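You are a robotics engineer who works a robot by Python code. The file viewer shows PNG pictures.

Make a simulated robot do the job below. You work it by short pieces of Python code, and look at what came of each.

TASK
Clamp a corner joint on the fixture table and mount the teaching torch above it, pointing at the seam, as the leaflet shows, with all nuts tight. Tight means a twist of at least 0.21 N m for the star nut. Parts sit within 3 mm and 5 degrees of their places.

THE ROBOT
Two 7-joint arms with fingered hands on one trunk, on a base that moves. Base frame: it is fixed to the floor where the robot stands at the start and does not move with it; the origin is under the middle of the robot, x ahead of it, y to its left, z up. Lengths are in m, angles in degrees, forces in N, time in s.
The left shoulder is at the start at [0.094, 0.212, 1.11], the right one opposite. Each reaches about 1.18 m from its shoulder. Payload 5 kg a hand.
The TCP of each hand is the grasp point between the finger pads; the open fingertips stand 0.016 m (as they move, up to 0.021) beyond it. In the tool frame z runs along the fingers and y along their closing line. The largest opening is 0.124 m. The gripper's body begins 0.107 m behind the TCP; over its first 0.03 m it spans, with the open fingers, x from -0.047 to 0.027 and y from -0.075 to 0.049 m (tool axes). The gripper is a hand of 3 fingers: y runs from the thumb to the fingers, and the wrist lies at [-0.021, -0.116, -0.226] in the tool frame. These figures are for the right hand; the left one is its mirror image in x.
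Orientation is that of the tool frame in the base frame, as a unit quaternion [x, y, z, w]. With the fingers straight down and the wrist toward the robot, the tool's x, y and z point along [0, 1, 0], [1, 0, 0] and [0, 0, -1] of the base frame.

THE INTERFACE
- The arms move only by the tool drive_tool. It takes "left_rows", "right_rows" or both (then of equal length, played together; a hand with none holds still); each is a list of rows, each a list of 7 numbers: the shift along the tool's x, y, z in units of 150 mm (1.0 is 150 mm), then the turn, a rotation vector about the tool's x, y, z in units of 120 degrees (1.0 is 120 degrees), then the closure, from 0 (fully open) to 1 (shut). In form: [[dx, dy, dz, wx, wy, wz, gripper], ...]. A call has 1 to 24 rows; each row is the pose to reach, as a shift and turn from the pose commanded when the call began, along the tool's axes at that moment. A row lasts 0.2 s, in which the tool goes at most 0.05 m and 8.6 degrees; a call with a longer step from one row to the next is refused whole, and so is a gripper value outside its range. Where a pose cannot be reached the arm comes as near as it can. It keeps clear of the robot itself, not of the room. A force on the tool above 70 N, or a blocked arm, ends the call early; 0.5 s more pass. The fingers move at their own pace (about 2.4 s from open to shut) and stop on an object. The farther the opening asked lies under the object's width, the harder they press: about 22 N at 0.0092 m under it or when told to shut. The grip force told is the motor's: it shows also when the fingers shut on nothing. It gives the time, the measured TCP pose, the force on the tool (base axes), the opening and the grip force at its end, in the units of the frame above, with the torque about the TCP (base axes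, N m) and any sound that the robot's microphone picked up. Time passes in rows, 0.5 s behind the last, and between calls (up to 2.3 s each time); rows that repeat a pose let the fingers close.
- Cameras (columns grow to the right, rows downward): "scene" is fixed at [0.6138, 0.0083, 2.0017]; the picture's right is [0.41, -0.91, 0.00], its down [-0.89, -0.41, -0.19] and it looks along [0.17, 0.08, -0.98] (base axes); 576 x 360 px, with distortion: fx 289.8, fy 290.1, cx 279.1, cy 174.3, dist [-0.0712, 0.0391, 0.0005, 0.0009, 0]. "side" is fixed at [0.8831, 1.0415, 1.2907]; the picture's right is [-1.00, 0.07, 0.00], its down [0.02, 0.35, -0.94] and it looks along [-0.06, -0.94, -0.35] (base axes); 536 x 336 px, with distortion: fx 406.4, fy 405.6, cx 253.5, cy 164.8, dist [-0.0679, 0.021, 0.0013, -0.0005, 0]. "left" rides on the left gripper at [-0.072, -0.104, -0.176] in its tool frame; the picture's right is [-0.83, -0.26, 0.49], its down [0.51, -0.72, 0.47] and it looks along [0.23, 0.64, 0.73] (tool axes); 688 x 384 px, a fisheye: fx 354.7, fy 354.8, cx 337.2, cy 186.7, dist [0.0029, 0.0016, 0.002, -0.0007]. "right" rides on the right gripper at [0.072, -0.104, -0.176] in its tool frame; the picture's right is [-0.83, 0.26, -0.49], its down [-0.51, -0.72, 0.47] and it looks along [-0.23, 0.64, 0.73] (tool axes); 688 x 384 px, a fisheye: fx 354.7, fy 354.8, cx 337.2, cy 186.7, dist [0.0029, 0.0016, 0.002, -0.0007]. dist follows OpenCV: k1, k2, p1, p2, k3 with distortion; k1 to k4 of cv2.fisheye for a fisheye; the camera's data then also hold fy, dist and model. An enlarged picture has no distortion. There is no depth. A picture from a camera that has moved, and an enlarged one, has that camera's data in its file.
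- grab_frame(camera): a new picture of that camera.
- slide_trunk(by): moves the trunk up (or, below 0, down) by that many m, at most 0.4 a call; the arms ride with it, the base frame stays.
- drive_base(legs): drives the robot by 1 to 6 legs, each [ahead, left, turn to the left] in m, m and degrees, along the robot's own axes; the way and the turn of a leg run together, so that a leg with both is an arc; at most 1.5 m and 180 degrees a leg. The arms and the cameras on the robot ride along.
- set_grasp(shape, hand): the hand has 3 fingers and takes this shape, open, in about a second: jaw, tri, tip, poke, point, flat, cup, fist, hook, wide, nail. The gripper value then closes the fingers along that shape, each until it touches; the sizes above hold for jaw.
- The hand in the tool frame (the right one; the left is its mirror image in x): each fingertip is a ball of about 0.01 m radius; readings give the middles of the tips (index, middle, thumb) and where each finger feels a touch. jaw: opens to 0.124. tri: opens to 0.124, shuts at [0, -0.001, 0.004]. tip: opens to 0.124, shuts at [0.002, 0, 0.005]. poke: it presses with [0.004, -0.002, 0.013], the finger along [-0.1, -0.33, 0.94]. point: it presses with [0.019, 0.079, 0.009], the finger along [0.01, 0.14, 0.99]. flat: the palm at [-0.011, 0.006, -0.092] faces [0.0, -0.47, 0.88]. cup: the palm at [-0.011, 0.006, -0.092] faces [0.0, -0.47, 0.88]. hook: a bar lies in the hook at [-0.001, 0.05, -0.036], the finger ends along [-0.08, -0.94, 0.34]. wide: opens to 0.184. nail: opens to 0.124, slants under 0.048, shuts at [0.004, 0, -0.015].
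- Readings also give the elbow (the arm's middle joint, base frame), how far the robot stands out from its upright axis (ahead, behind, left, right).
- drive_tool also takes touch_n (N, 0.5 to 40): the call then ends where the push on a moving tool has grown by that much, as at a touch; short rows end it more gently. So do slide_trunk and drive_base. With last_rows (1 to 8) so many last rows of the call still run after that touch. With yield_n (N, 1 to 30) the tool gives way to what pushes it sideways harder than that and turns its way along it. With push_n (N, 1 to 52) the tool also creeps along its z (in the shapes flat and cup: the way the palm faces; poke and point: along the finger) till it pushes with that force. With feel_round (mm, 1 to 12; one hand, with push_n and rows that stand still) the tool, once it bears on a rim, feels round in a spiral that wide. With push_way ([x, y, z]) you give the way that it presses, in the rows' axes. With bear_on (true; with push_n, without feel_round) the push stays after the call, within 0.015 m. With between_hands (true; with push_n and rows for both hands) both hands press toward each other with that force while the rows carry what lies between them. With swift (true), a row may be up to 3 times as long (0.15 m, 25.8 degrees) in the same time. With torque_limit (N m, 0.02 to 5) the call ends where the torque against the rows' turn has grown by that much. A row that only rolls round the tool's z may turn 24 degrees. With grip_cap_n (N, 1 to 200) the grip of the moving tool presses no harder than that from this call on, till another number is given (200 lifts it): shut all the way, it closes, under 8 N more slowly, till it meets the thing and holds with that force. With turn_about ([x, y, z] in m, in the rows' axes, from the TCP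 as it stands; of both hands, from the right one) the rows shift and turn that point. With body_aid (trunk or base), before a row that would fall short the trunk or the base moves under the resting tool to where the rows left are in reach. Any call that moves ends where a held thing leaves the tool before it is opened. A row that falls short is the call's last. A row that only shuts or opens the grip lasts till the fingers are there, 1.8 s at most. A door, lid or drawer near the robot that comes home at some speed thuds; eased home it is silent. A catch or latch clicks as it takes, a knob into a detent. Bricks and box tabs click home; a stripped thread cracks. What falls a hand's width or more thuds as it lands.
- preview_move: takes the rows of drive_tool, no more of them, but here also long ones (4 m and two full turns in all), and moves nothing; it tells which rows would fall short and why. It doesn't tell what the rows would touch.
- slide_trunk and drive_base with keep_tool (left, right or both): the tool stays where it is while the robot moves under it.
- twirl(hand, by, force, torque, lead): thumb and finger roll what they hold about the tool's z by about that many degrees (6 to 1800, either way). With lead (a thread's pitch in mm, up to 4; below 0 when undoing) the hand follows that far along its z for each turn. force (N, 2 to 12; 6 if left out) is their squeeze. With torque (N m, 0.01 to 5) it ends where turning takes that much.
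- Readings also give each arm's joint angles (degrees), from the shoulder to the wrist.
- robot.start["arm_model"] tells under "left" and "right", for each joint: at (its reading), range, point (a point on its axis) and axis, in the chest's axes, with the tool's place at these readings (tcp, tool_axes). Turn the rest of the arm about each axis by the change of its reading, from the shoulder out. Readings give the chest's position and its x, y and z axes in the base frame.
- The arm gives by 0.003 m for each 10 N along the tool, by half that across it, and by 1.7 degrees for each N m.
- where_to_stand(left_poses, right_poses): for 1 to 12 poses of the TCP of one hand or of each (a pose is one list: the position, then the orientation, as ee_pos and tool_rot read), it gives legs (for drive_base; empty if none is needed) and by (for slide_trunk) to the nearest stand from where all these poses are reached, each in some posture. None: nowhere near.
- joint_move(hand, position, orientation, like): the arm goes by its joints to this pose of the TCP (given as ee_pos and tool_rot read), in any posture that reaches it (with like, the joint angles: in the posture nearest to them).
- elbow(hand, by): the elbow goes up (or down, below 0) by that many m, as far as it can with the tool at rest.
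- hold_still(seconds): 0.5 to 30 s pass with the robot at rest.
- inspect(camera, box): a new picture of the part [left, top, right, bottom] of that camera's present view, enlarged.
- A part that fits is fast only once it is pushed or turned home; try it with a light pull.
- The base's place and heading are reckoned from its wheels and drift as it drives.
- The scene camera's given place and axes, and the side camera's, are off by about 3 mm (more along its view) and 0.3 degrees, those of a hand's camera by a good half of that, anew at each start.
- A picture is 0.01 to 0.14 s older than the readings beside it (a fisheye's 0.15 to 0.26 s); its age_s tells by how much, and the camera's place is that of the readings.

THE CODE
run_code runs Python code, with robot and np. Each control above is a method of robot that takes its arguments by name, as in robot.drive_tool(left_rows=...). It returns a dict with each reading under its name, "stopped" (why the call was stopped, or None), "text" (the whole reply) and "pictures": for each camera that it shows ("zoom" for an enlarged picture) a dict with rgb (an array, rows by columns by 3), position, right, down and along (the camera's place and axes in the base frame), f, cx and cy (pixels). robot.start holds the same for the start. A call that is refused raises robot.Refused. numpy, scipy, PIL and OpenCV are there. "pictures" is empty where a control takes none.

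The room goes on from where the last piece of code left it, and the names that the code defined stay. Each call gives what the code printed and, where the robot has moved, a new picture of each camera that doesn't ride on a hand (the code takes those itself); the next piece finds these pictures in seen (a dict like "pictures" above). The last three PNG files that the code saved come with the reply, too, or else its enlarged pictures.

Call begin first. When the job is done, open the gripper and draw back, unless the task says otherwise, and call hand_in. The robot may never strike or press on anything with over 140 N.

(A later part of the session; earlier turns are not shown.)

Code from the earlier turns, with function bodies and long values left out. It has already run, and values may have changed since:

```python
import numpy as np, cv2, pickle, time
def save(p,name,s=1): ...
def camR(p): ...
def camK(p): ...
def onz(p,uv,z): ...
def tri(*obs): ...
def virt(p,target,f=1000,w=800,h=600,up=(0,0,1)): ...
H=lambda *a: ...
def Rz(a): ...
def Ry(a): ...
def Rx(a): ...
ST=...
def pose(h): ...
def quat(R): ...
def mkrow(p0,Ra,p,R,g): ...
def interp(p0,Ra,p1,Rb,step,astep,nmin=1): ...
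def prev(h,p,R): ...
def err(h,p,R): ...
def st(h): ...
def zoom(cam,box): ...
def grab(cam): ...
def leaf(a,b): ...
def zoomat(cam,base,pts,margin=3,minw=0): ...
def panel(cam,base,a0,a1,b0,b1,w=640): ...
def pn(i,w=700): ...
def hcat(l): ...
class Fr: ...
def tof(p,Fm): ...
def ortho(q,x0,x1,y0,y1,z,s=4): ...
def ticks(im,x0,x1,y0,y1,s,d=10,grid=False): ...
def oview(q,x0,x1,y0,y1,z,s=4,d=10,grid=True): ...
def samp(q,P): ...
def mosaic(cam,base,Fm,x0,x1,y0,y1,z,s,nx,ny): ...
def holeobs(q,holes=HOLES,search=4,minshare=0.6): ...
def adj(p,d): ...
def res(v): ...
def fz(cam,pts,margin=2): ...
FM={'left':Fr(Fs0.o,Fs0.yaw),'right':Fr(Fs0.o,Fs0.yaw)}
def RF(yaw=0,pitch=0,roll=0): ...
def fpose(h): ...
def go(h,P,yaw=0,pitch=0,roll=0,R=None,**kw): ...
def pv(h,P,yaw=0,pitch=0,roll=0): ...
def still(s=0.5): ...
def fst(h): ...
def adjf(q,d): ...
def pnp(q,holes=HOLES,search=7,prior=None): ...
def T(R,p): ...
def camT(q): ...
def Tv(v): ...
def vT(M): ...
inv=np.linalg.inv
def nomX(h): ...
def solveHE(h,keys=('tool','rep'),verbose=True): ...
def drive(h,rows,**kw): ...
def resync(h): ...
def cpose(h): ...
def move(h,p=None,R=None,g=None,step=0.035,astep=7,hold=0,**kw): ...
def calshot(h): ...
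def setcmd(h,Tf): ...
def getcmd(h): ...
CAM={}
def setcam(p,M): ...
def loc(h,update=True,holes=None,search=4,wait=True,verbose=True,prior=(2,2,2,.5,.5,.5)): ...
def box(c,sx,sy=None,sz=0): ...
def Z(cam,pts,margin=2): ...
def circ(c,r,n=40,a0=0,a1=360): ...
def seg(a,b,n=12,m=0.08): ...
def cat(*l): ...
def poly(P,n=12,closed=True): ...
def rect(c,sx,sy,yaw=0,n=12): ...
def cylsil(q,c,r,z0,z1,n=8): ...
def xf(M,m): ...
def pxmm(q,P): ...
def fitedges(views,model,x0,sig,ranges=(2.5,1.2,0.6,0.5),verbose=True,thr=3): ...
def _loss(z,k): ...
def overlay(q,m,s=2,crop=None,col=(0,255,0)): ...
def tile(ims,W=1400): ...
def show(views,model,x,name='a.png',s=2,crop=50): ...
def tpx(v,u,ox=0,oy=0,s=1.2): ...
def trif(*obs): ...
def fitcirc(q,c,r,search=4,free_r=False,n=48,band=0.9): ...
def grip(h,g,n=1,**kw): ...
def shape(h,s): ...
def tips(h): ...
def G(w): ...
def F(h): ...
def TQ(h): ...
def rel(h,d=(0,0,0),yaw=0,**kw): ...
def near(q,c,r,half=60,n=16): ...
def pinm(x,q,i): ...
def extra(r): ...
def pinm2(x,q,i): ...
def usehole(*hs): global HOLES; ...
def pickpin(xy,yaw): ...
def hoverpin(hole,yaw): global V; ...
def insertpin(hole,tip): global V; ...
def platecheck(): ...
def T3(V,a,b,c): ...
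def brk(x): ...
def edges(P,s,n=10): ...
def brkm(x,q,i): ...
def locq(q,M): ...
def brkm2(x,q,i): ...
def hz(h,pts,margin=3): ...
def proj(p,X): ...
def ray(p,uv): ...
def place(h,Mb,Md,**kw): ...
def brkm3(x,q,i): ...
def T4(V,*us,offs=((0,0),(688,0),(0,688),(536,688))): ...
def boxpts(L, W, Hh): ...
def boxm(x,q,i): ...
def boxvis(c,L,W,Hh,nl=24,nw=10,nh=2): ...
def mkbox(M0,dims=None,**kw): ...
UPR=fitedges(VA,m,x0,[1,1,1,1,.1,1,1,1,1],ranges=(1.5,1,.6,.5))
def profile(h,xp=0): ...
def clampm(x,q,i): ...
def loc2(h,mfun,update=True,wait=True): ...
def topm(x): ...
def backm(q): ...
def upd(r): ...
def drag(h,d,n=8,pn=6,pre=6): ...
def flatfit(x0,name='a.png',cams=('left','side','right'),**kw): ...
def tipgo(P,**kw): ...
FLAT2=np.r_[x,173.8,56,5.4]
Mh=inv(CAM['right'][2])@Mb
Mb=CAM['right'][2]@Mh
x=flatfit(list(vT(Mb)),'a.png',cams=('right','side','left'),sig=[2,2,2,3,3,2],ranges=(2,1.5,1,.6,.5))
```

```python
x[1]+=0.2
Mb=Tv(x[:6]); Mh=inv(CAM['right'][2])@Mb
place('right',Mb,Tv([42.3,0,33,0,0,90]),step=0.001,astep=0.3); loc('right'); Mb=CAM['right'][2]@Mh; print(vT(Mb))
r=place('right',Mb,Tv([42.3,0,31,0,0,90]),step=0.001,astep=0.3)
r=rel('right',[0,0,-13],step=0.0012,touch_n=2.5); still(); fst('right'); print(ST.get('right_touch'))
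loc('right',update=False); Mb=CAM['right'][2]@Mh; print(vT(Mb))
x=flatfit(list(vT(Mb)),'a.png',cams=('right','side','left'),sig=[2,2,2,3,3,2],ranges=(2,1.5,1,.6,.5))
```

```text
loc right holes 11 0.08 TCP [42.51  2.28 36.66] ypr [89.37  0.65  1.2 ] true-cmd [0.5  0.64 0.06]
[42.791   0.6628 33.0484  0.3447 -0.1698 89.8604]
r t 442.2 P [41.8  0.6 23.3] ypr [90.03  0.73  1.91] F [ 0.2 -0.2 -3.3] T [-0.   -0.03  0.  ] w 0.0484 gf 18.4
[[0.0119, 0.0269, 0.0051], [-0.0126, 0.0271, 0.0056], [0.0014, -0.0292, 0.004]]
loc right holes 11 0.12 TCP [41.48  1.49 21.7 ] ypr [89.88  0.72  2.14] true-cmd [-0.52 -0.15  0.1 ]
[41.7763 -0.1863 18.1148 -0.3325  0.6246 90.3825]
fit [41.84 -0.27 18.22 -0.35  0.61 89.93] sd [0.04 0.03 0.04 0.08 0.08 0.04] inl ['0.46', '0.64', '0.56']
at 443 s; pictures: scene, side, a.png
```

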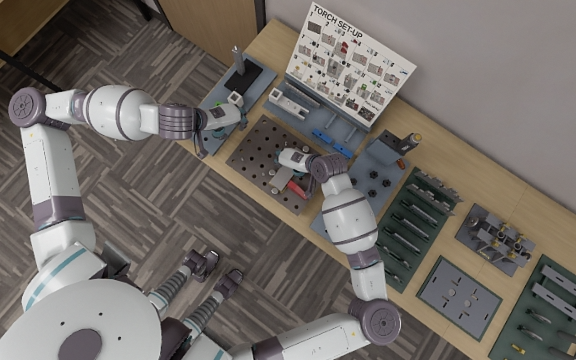

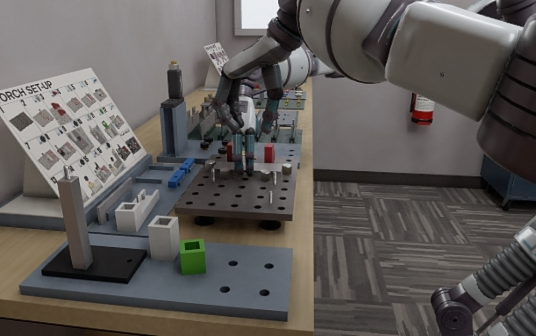

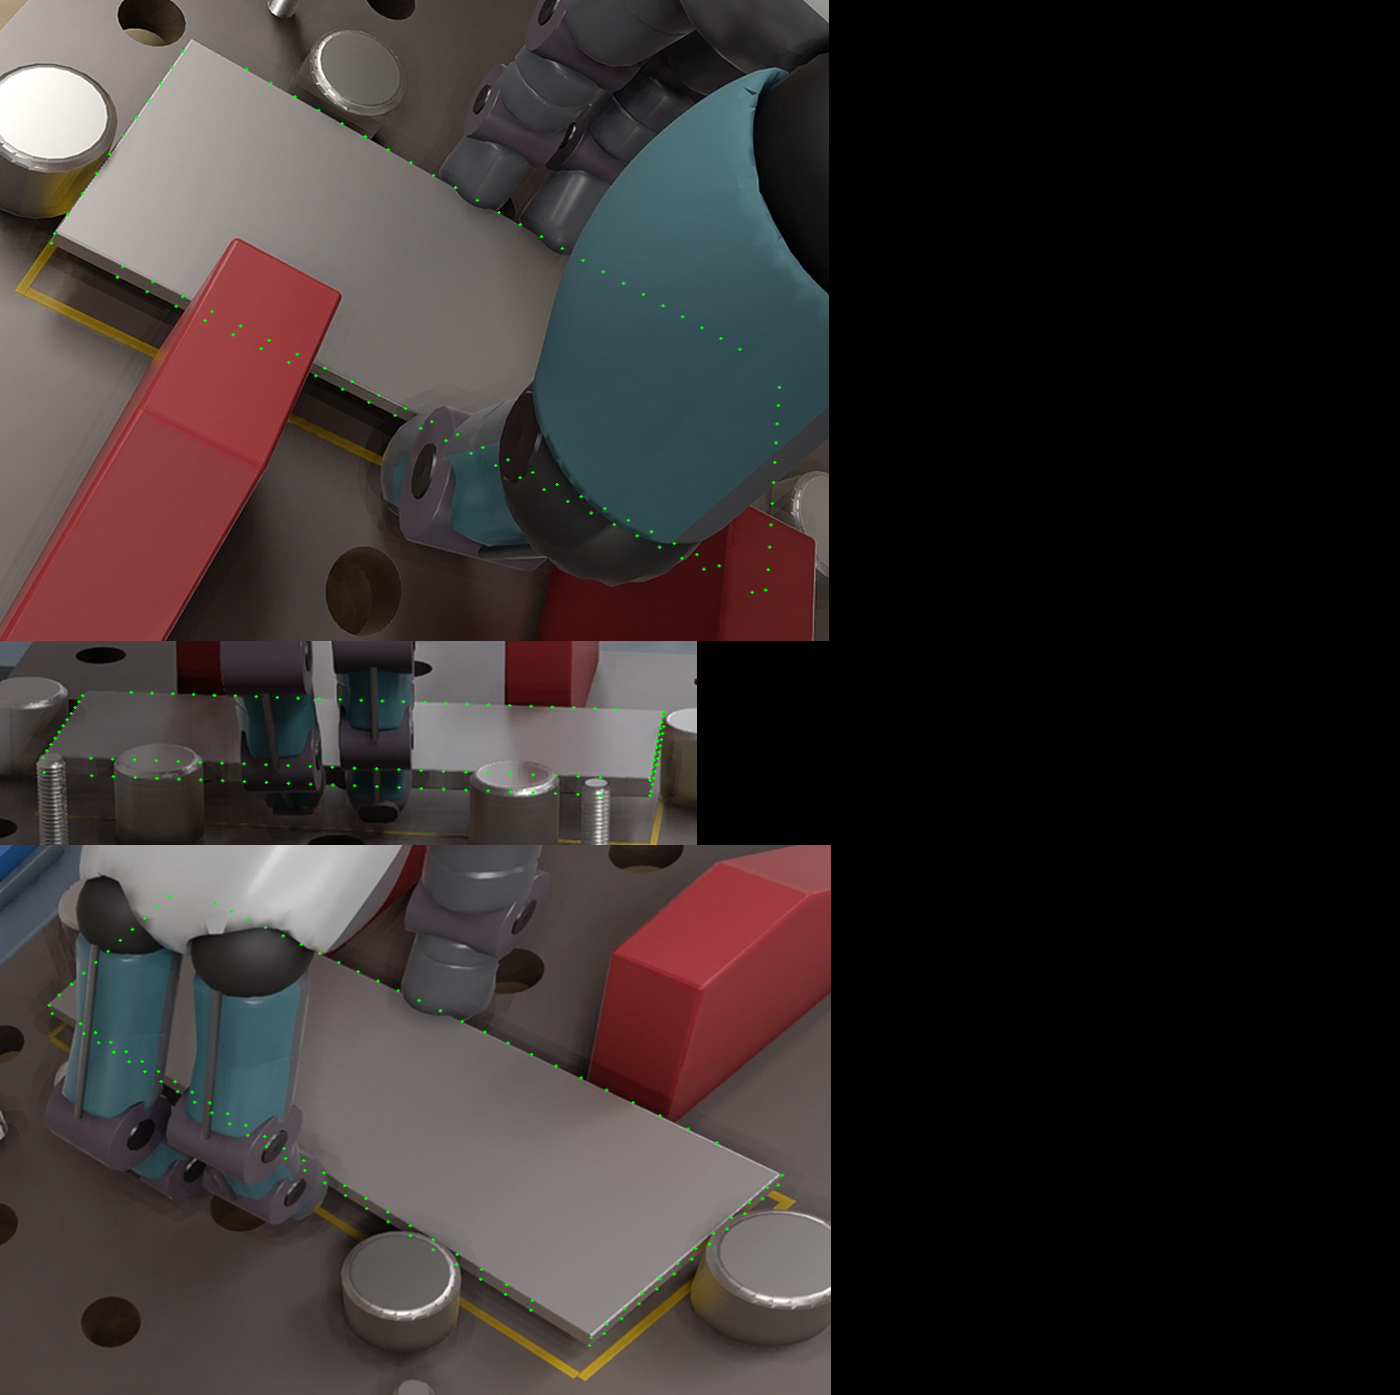

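```python
r=rel('right',[-0.3,0,-7],step=0.001,touch_n=2.5); fst('right'); print(ST.get('right_touch'))
rows=[[0,0,0,0,0,0,G(w)] for w in (46,48,50,52,53,54,55,56,57,58,59,60)]
r=drive('right',rows); print(r['stopped'],extra(r)); still(); fst('right'); print(ST.get('right_touch'))
loc('right',update=False)
x=flatfit([41.5,0,6,0,0,90],'a.png',cams=('right','side','left'),sig=[2,2,2,3,3,2],ranges=(3,2,1.5,1,.6,.5))
```

```text
STOP stopped in row 8 (right hand): the force on the tool changed by as much as was asked; the commanded pose now lies on the row's line, as far along as the tool got
r t 444.8 P [40.6  1.1 17.1] ypr [89.91  0.71  2.14] F [-0.7 -0.  -2.6] T [-0.04 -0.02 -0.04] w 0.0477 gf 18.1
[[0.0123, 0.0278, 0.0053], [-0.0115, 0.0281, 0.0052], [0.0008, -0.0304, 0.0056]]
None {"right joints allow a turn about the tool's z of": [190.0, -150.0]}
r t 447.8 P [40.6  1.1 17.2] ypr [89.91  0.72  2.03] F [-0.4 -0.5  0.2] T [ 0.02 -0.03 -0.01] w 0.0596 gf 0.0
None
loc right holes 11 0.08 TCP [40.97  1.29 16.17] ypr [89.87  0.71  2.11] true-cmd [ 0.4   0.14 -0.98]
fit [41.29  0.04  5.54 -0.22 -0.14 90.03] sd [0.03 0.04 0.04 0.08 0.09 0.04] inl ['0.46', '0.47', '0.56']
at 448 s; pictures: scene, side, a.png
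```

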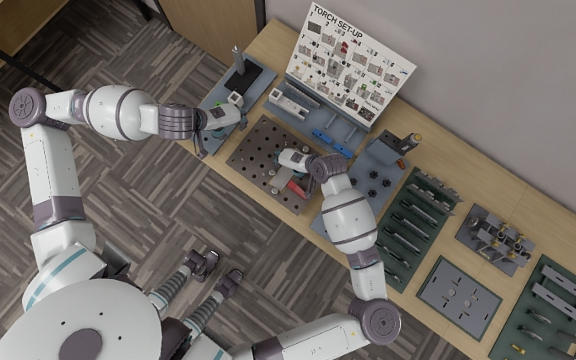

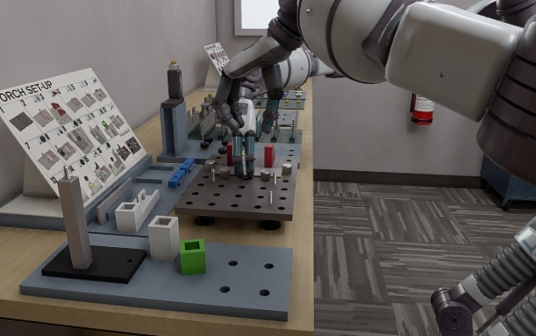

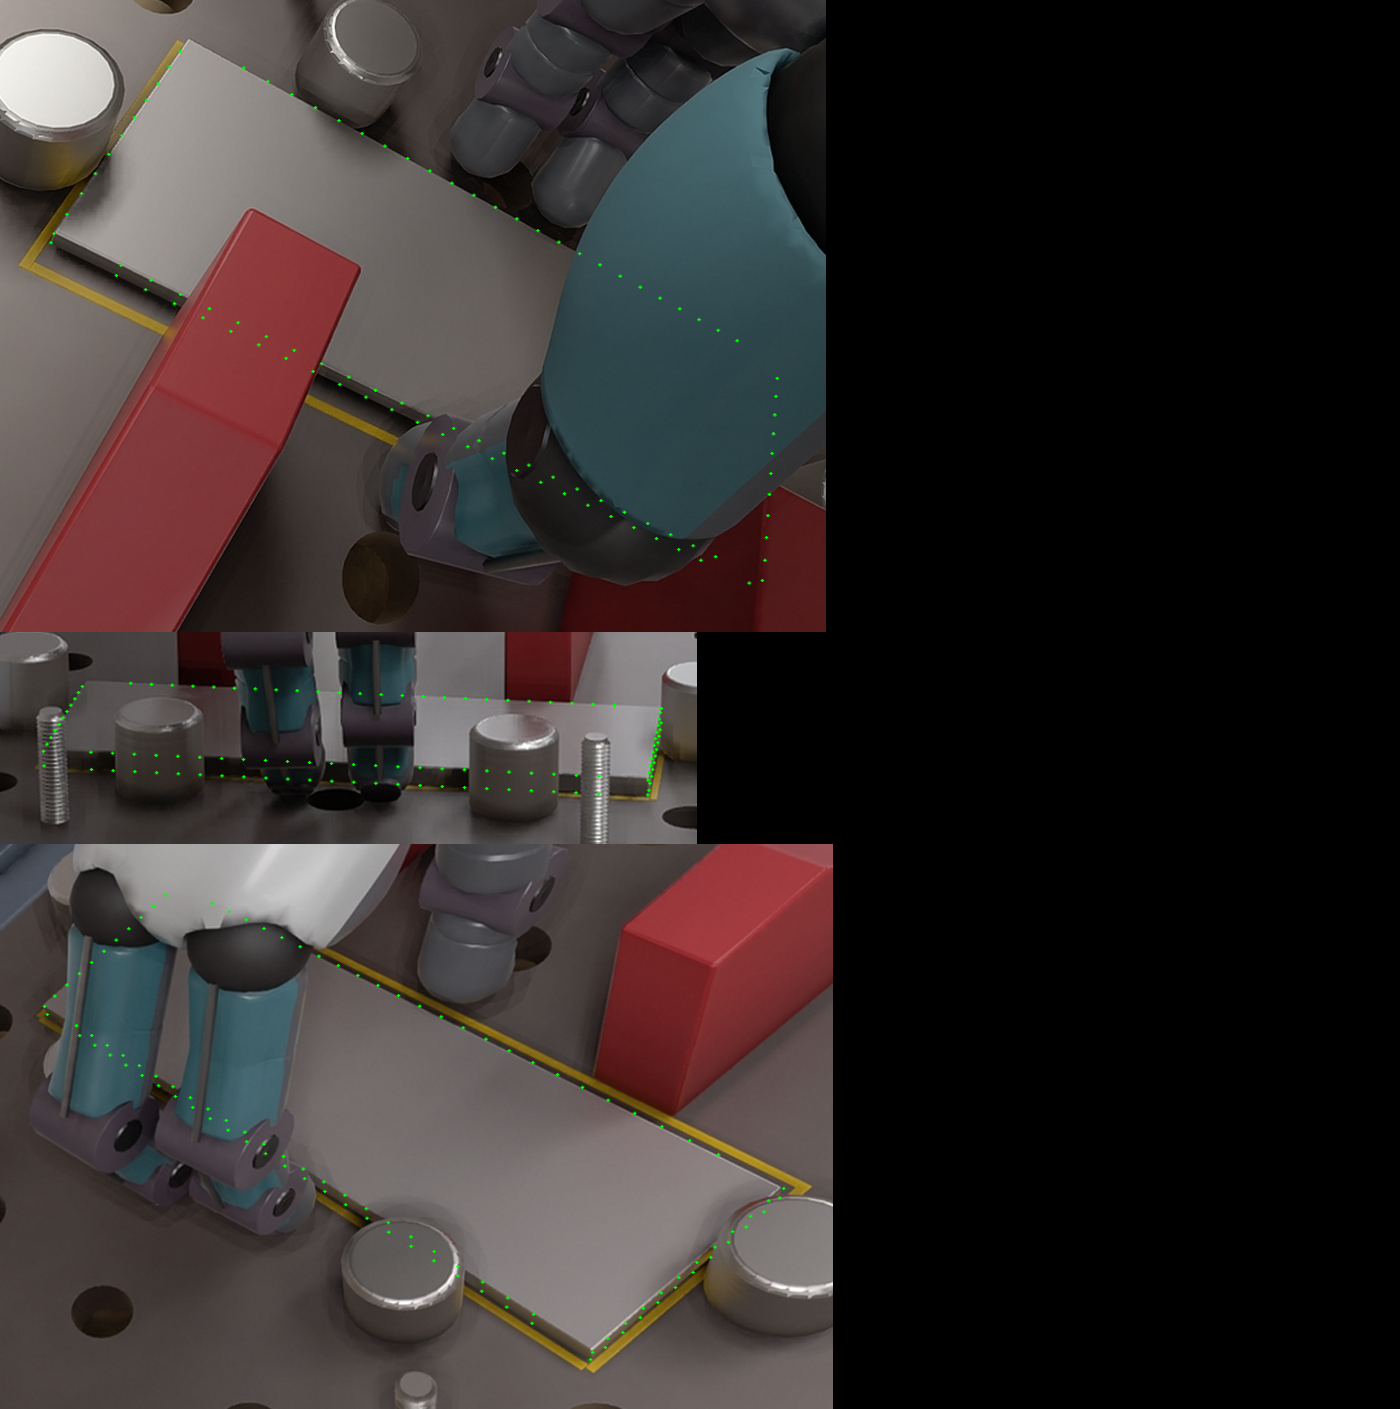

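```python
loc('right'); rel('right',[0,0,0.7],step=0.001)
r=rel('right',[-8,0,0],step=0.0007,touch_n=6); fst('right'); print(ST.get('right_touch'))
rel('right',[3,0,2],step=0.002); rel('right',[0,0,90],step=0.012); usehole((50,0),(50,50),(50,-50)); loc('right')
x=flatfit([41,0,5.8,0,0,90],'a.png',cams=('right','side','left'),sig=[2,2,.3,.2,.2,2],ranges=(1.5,1,.6,.5))
```

```text
loc right holes 11 0.07 TCP [40.98  1.3  16.22] ypr [89.87  0.7   2.09] true-cmd [ 0.41  0.15 -0.92]
r t 452.1 P [34.   1.2 17.3] ypr [89.91  0.72  2.03] F [ 0.9 -0.6  0. ] T [-0.02 -0.05 -0.04] w 0.0607 gf 0.1
[None, None, [0.0003, -0.0348, 0.0106]]
loc right holes 15 0.07 TCP [ 36.53   1.66 108.57] ypr [89.89  0.78  2.11] true-cmd [ 0.55  0.36 -0.36]
fit [41.27 -0.05  5.62 -0.09  0.04 90.06] sd [0.02 0.04 0.04 0.07 0.09 0.03] inl ['0.65', '0.56', '0.57']
at 456 s; pictures: scene, side, a.png
```

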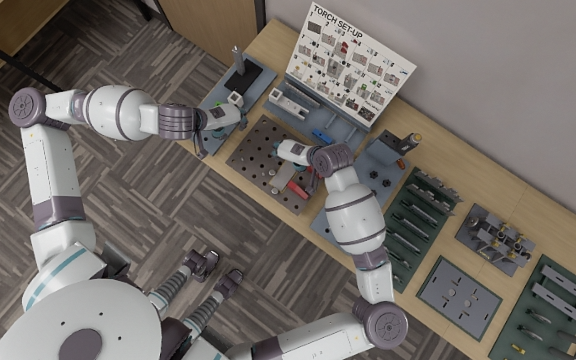

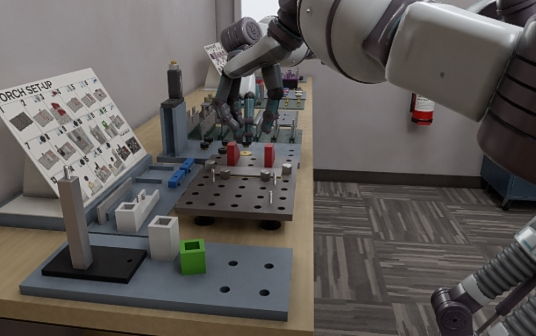

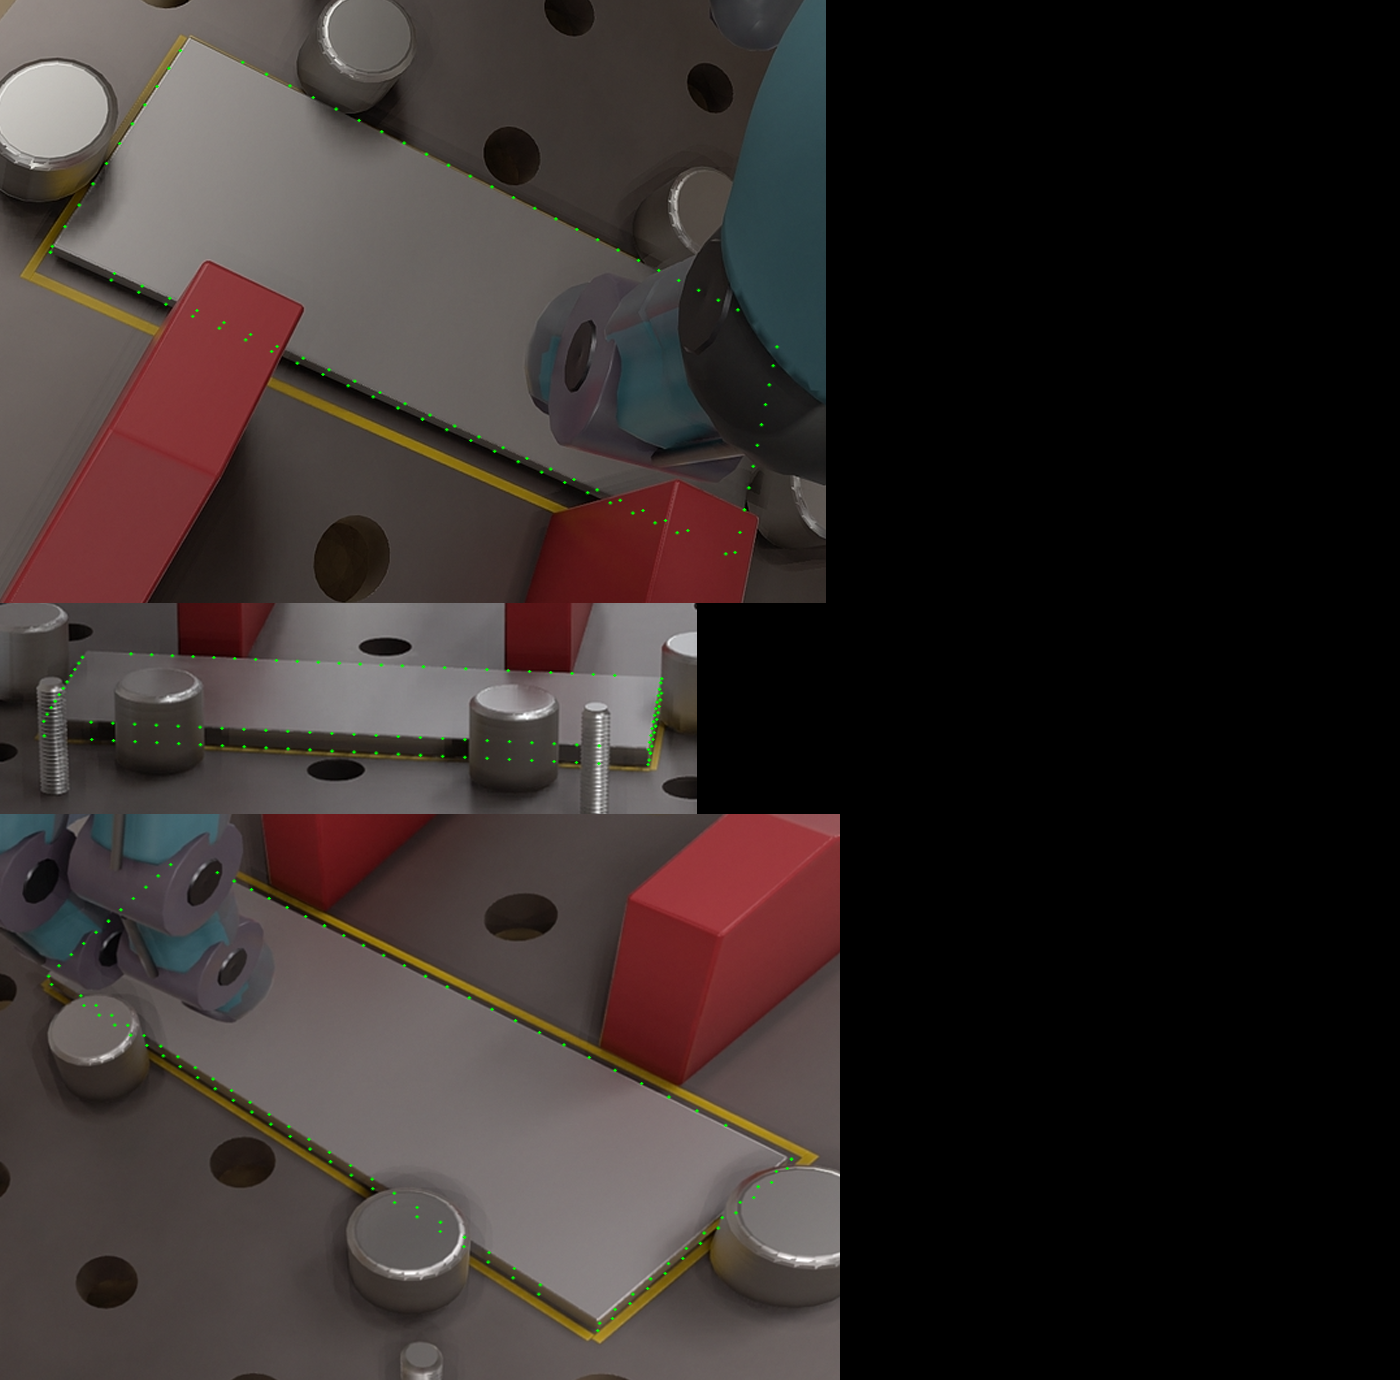

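```python
FLATF=np.r_[x,173.8,56,5.4]
go('left',[-290,-30,190],-10); loc('left')
go('right',[40,60,140],45,g=G(14)); go('right',[-60,150,120],0); loc('right'); go('right',[-100,280,70],0,step=0.02)
def armm(q):
    return poly([[-204.8,203.1,-.4],[-162.5,205.2,-.4],[-164.8,247.2,-.4],[-207,245,-.4]],10)
go('right',[-100,294.8,22],0,step=0.012)
q,m0=loc2('right',lambda q:cat(mkbox(Tv(UPR[:6]),nw=2,nh=8)(UPR,q,0),armm(q))); save(overlay(q,m0,2),'a.png'); fst('right'); print(ST['right_joint angles'],tips('right'))
save(Z('side',box([-100,300,10],30,50,40)),'b.png',1.5)
```

```text
loc left holes 20 0.06 TCP [-290.48  -30.32  189.37] ypr [-9.9   0.04 -0.15] true-cmd [-0.48 -0.32 -0.63]
loc right holes 4 0.07 TCP [-60. 150. 120.] ypr [0. 0. 0.] true-cmd [-0. -0. -0.]
loc2 right TCP [-100.36  295.05   21.8 ] ypr [0.27 0.01 0.16] true-cmd [-0.36  0.25 -0.2 ]
r t 466.4 P [-100.8  295.8   21.9] ypr [ 0.    0.18 -0.15] F [-0.8 -0.5  0.4] T [ 0.03 -0.   -0.01] w 0.0135 gf 0.1
[113.0, 5.8, -91.1, 53.7, 56.5, -62.6, 56.6] [[11.5, 17.0, 5.0], [-11.9, 16.3, 4.9], [0.2, -17.6, 4.5]]
at 466 s; pictures: scene, side, a.png, b.png
```

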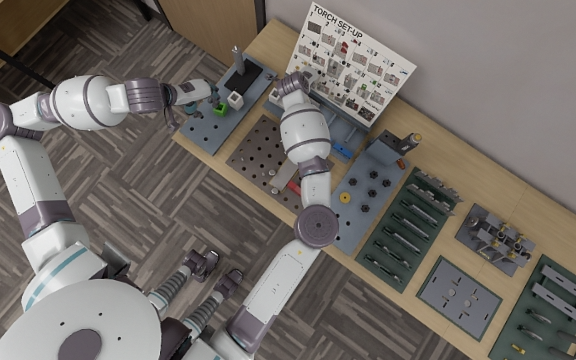

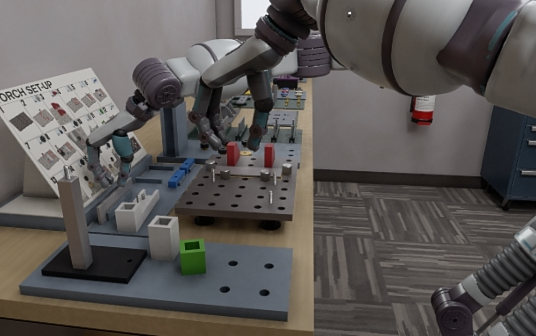

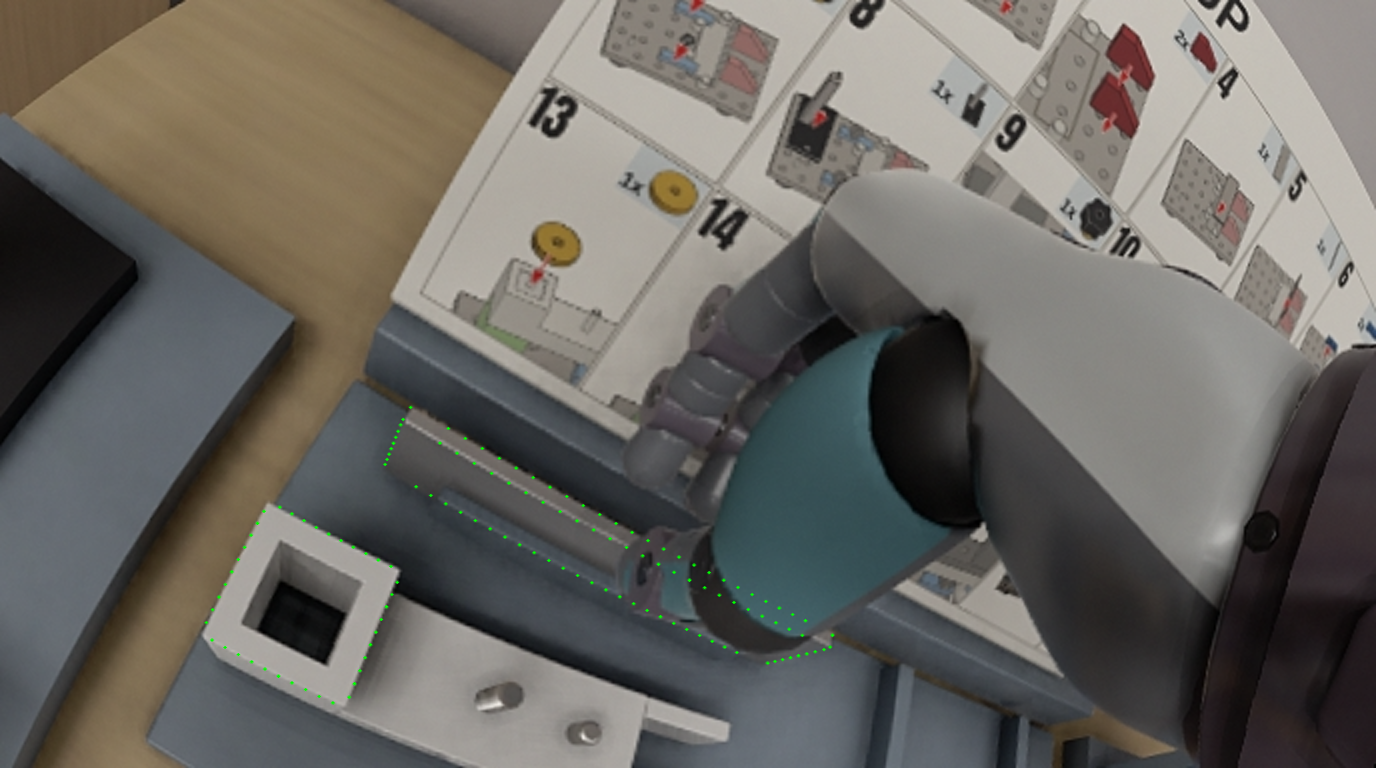

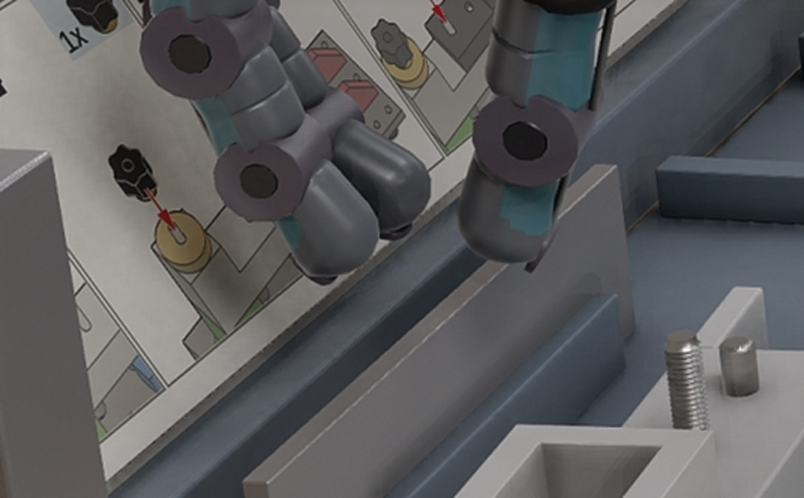

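```python
r=go('right',[-100,295,-9.7],0,step=0.002,touch_n=2.5); still(); fst('right'); print(ST.get('right_touch'))
if not r['stopped']:
    grip('right',1,4,grip_cap_n=20); still(); fst('right'); print(ST.get('right_touch'),tips('right'))
    Mh=inv(getcmd('right'))@Tv(UPR[:6])
    r=rel('right',[0,0,30],step=0.003,touch_n=10); still(); fst('right'); print(ST.get('right_touch'))
    rel('right',[0,-15,50],step=0.008); still(); fst('right')
    loc2('right',armm)
    def uprfit(x0,name='a.png',cams=('right','side','left'),ranges=(4,3,2,1.5,1,.6,.5),sig=(1.5,1.5,1.5,4,4,3)):
        B=xf(Tv(x0[:6]),(box([0,0,-22],92,8,27),np.zeros((8,3))))[0]; V=[Z(c,B) for c in cams]
        m=mkbox(Tv(x0[:6]),(173.6,5.9,43.7),nw=2,nh=10); x=fitedges(V,m,x0[:6],sig,ranges=ranges); show(V,m,x,name,s=1.3); return x
    print(vT(getcmd('right')@Mh)); x=uprfit(vT(getcmd('right')@Mh),cams=('right','side'))
```

```text
r t 470.4 P [-99.7 294.8  -8.3] ypr [ 0.    0.18 -0.15] F [ 0.5  1.1 -0.3] T [-0.01  0.01  0.  ] w 0.0135 gf 0.0
None
r t 472.7 P [-99.8 295.   -8.9] ypr [ 0.    0.18 -0.15] F [-0.  -0.5  0.6] T [-0.01  0.02  0.  ] w 0.0017 gf 20.4
[[0.0123, 0.0036, 0.0046], [-0.0125, 0.0041, 0.005], [0.0, -0.0019, 0.0036]] [[12.1, 11.5, 5.1], [-12.2, 10.5, 4.0], [0.4, -10.3, 3.3]]
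r t 475.8 P [-99.8 296.5  19.6] ypr [ 0.    0.18 -0.15] F [-0.6 -0.7 -3.7] T [ 0.01 -0.01  0.  ] w 0.0016 gf 19.9
[[0.0121, 0.0039, 0.0055], [-0.012, 0.0048, 0.0037], [-0.0002, -0.0018, 0.0038]]
r t 478.1 P [-99.9 280.   72. ] ypr [-0.48 -0.13 -0.34] F [ 0.5  0.3 -3.7] T [ 0.01  0.   -0.03] w 0.0016 gf 20.2
loc2 right TCP [-98.84 280.55  70.86] ypr [-0.4   0.05 -0.04] true-cmd [1.16 0.55 0.56]
[-98.8439 280.3626  74.3631   1.6016  -0.0488  -0.3792]
fit [-99.29 281.67  73.72  -1.51  -0.21  -0.29] sd [0.08 0.07 0.09 0.11 0.07 0.04] inl ['0.60', '0.74']
at 479 s; pictures: scene, side, a.png
```

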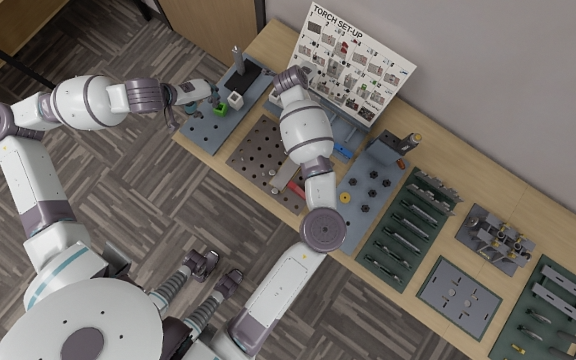

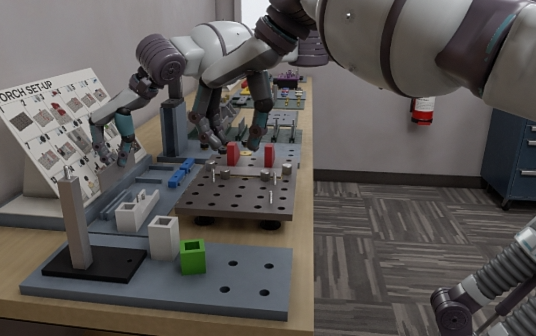

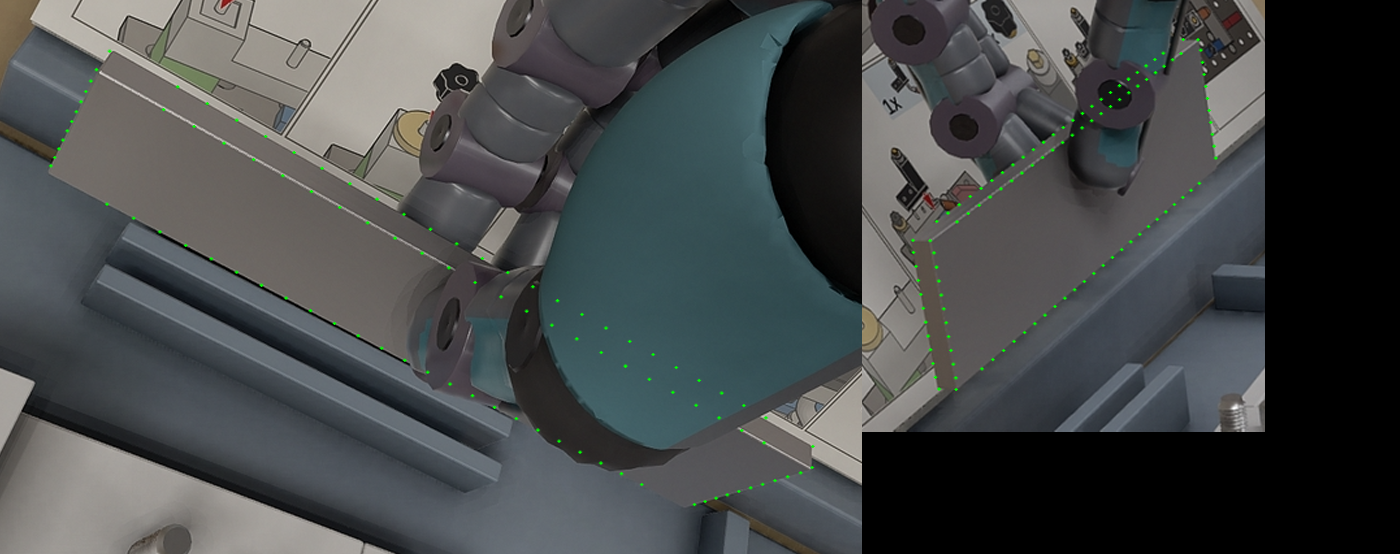

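```python
Mh=inv(CAM['right'][2])@Tv(x[:6])
go('right',[-70,220,130],0,step=0.012); go('right',[0,90,135],30,step=0.012,astep=4); go('right',[62,0,130],90,step=0.012,astep=4); loc('right')
go('left',[-170,-70,185],-25); loc('left')
place('right',CAM['right'][2]@Mh,Tv([66,0,75,0,0,90]),step=0.005,touch_n=4); loc('right'); fst('right'); Mb=CAM['right'][2]@Mh; print(vT(Mb))
x=uprfit(vT(Mb),ranges=(2.5,2,1.5,1,.6,.5))
```

```text
loc right holes 12 0.08 TCP [ 60.38  -0.2  130.19] ypr [90.   -0.17  0.12] true-cmd [-1.62 -0.2   0.19]
loc left holes 21 0.09 TCP [-169.03  -69.19  183.56] ypr [-25.16  -0.31  -0.02] true-cmd [ 0.97  0.81 -1.44]
loc right holes 14 0.08 TCP [67.    0.94 72.57] ypr [89.94  1.09 -0.09] true-cmd [-0.04  0.5   0.46]
r t 493.3 P [66.3  1.1 72.9] ypr [89.92  1.15 -0.  ] F [ 0.1  0.9 -3.1] T [0.03 0.02 0.04] w 0.002 gf 19.6
[65.9395  0.483  75.4527 -0.1621 -0.5653 90.0469]
fit [66.67  1.02 75.19 -0.42 -0.49 89.41] sd [0.03 0.04 0.03 0.07 0.07 0.03] inl ['0.69', '0.80', '0.60']
at 493 s; pictures: scene, side, a.png
```

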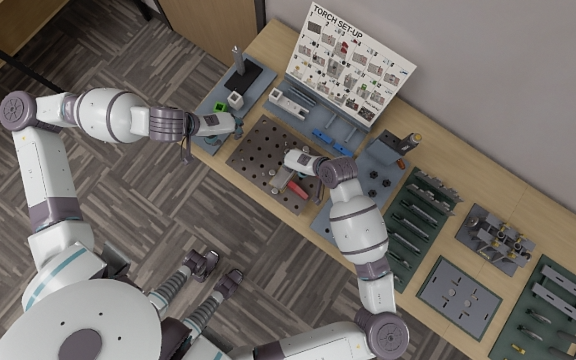

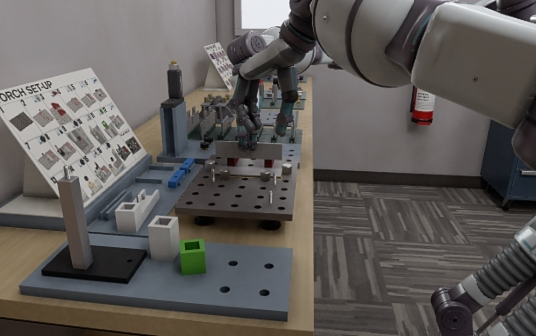

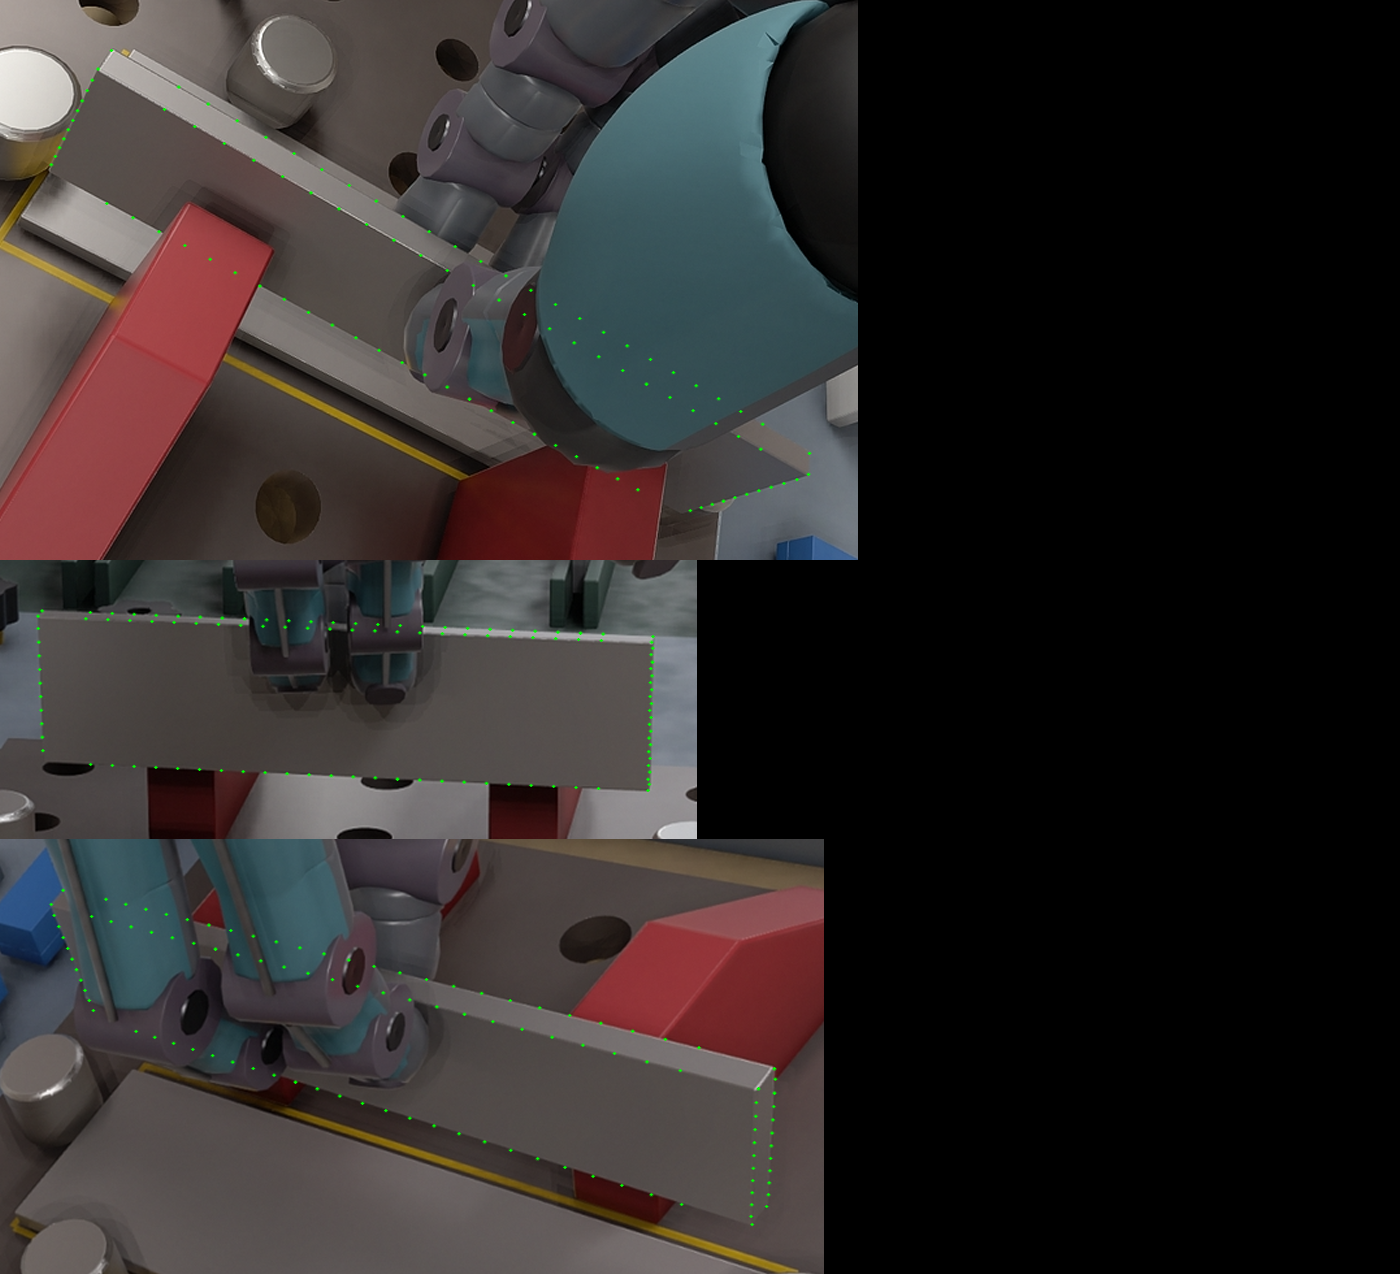

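```python
Mb=Tv(x[:6]); Mh=inv(CAM['right'][2])@Mb
place('right',Mb,T(Ry(-0.3)@Rz(90),[70.5,0,54]),step=0.003,astep=0.5,touch_n=4); loc('right'); Mb=CAM['right'][2]@Mh; print(vT(Mb))
place('right',Mb,T(Ry(-0.3)@Rz(90),[71.3,0,53]),step=0.001,astep=0.3)
r=rel('right',[2.2,0,0],step=0.0004); still(1.0); fst('right'); print(np.array(ST['right_mean force'])@FM['right'].R)
loc('right',update=False); Mb=CAM['right'][2]@Mh; print(vT(Mb)); x=uprfit(vT(Mb),ranges=(1.5,1,.6,.5))
```

```text
loc right holes 12 0.1 TCP [71.07 -0.54 51.32] ypr [90.43  1.52  0.21] true-cmd [ 0.25 -0.47 -0.06]
[70.7583 -0.4542 53.9385 -0.3139  0.0861 89.9117]
r t 498.7 P [72.8  0.9 52.3] ypr [90.62  1.42 -0.44] F [-2.4  0.  -4.1] T [ 0.05  0.02 -0.01] w 0.0021 gf 20.2
[-1.4317 -0.0308 -3.74  ]
loc right holes 13 0.1 TCP [73.66  0.18 51.14] ypr [90.45  1.45 -0.47] true-cmd [-0.16  0.26  0.76]
[73.3422  0.2366 53.7594  0.1656 -0.5052 89.9115]
fit [73.28  0.29 53.59 -0.02 -0.58 90.09] sd [0.04 0.03 0.03 0.07 0.08 0.03] inl ['0.48', '0.76', '0.68']
at 499 s; pictures: scene, side, a.png
```

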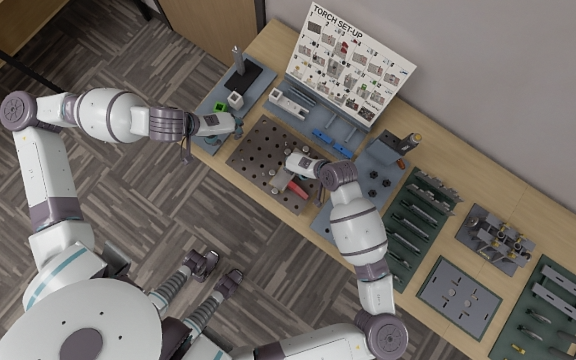

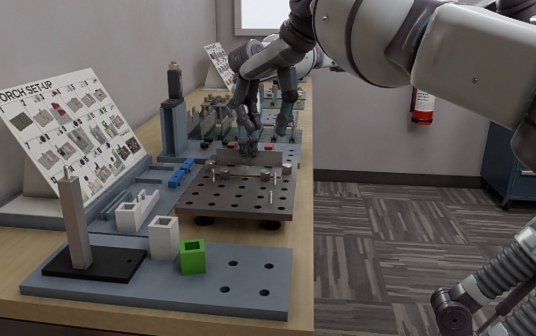

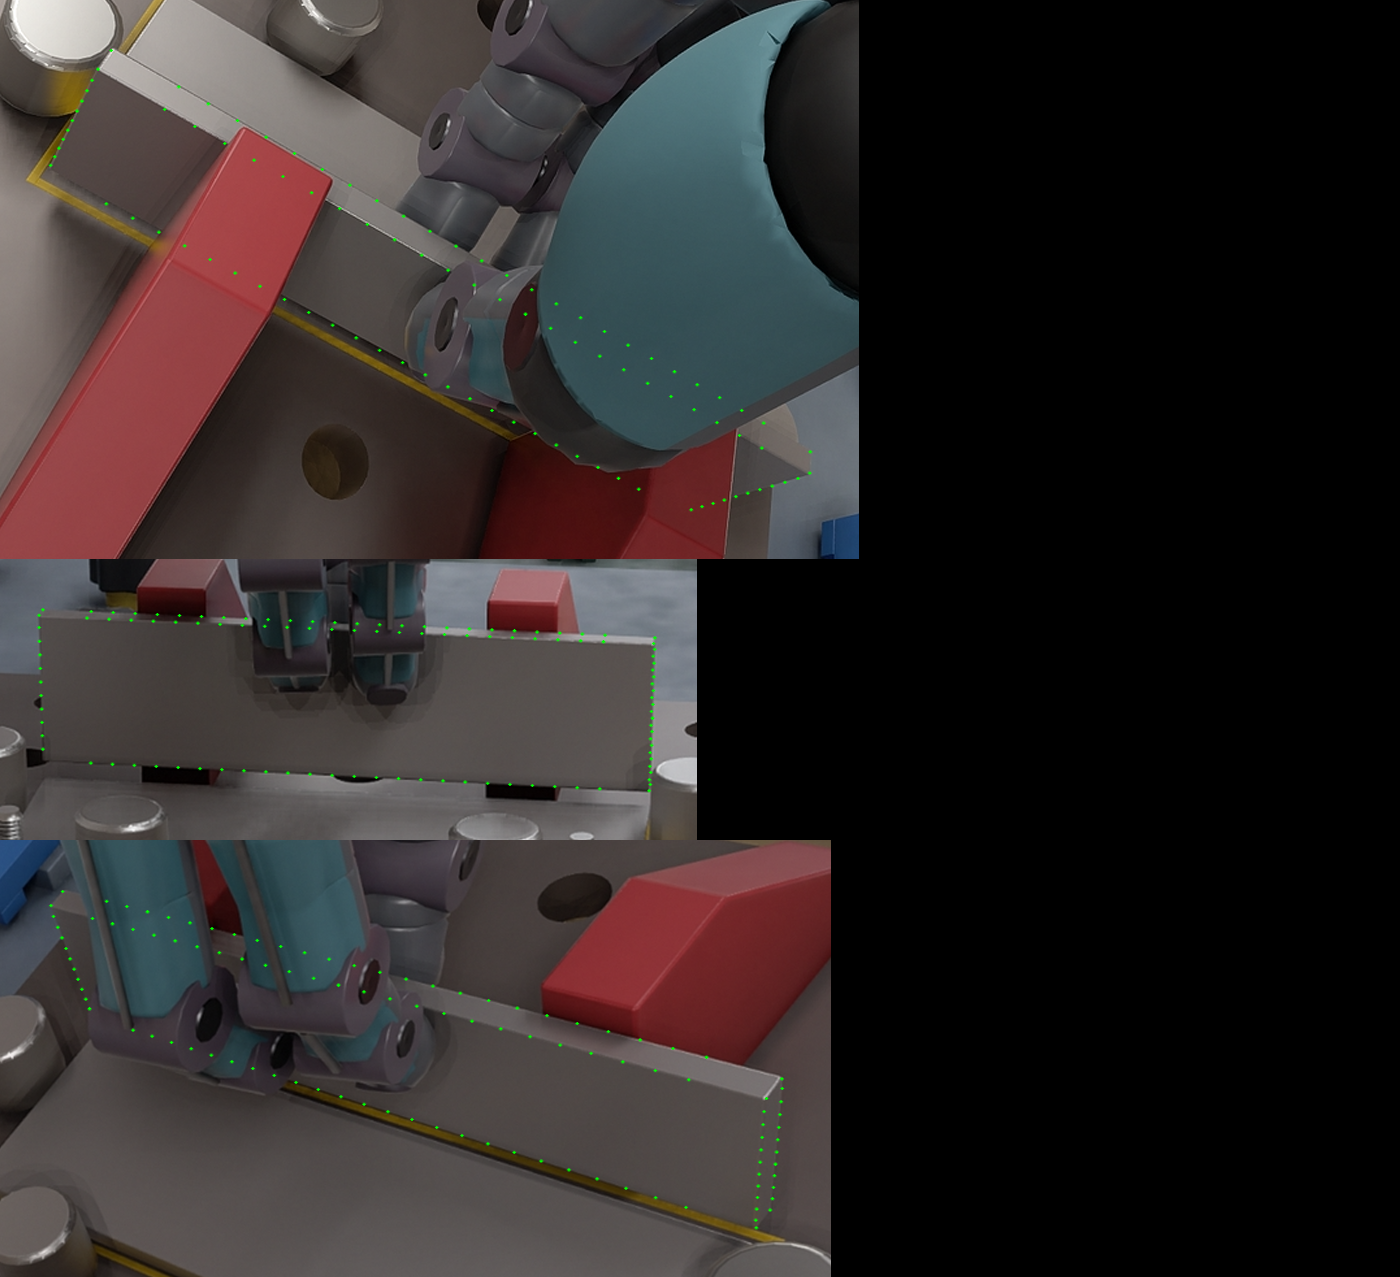

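```python
Mb=Tv(x[:6]); Mh=inv(CAM['right'][2])@Mb
r=rel('right',[-0.2,-0.2,-12],step=0.001,touch_n=5); still(); fst('right')
loc('right',update=False); Mb=CAM['right'][2]@Mh; print(vT(Mb)); x=uprfit(vT(Mb),ranges=(1.5,1,.6,.5))
```

```text
STOP stopped in row 13 (right hand): the force on the tool changed by as much as was asked; the commanded pose now lies on the row's line, as far along as the tool got
r t 503.1 P [72.5 -0.8 41.8] ypr [90.62  1.42 -0.44] F [-1.5  0.1 -1.3] T [-0.04  0.01 -0.01] w 0.002 gf 19.5
loc right holes 11 0.12 TCP [73.49  0.01 41.1 ] ypr [90.44  1.45 -0.4 ] true-cmd [ 1.01  0.85 -0.74]
[73.1062  0.1223 43.5579 -0.0731 -0.5357 90.0842]
fit [73.22  0.25 43.69  0.08  0.09 90.02] sd [0.03 0.03 0.04 0.07 0.07 0.03] inl ['0.51', '0.56', '0.65']
at 504 s; pictures: scene, side, a.png
```

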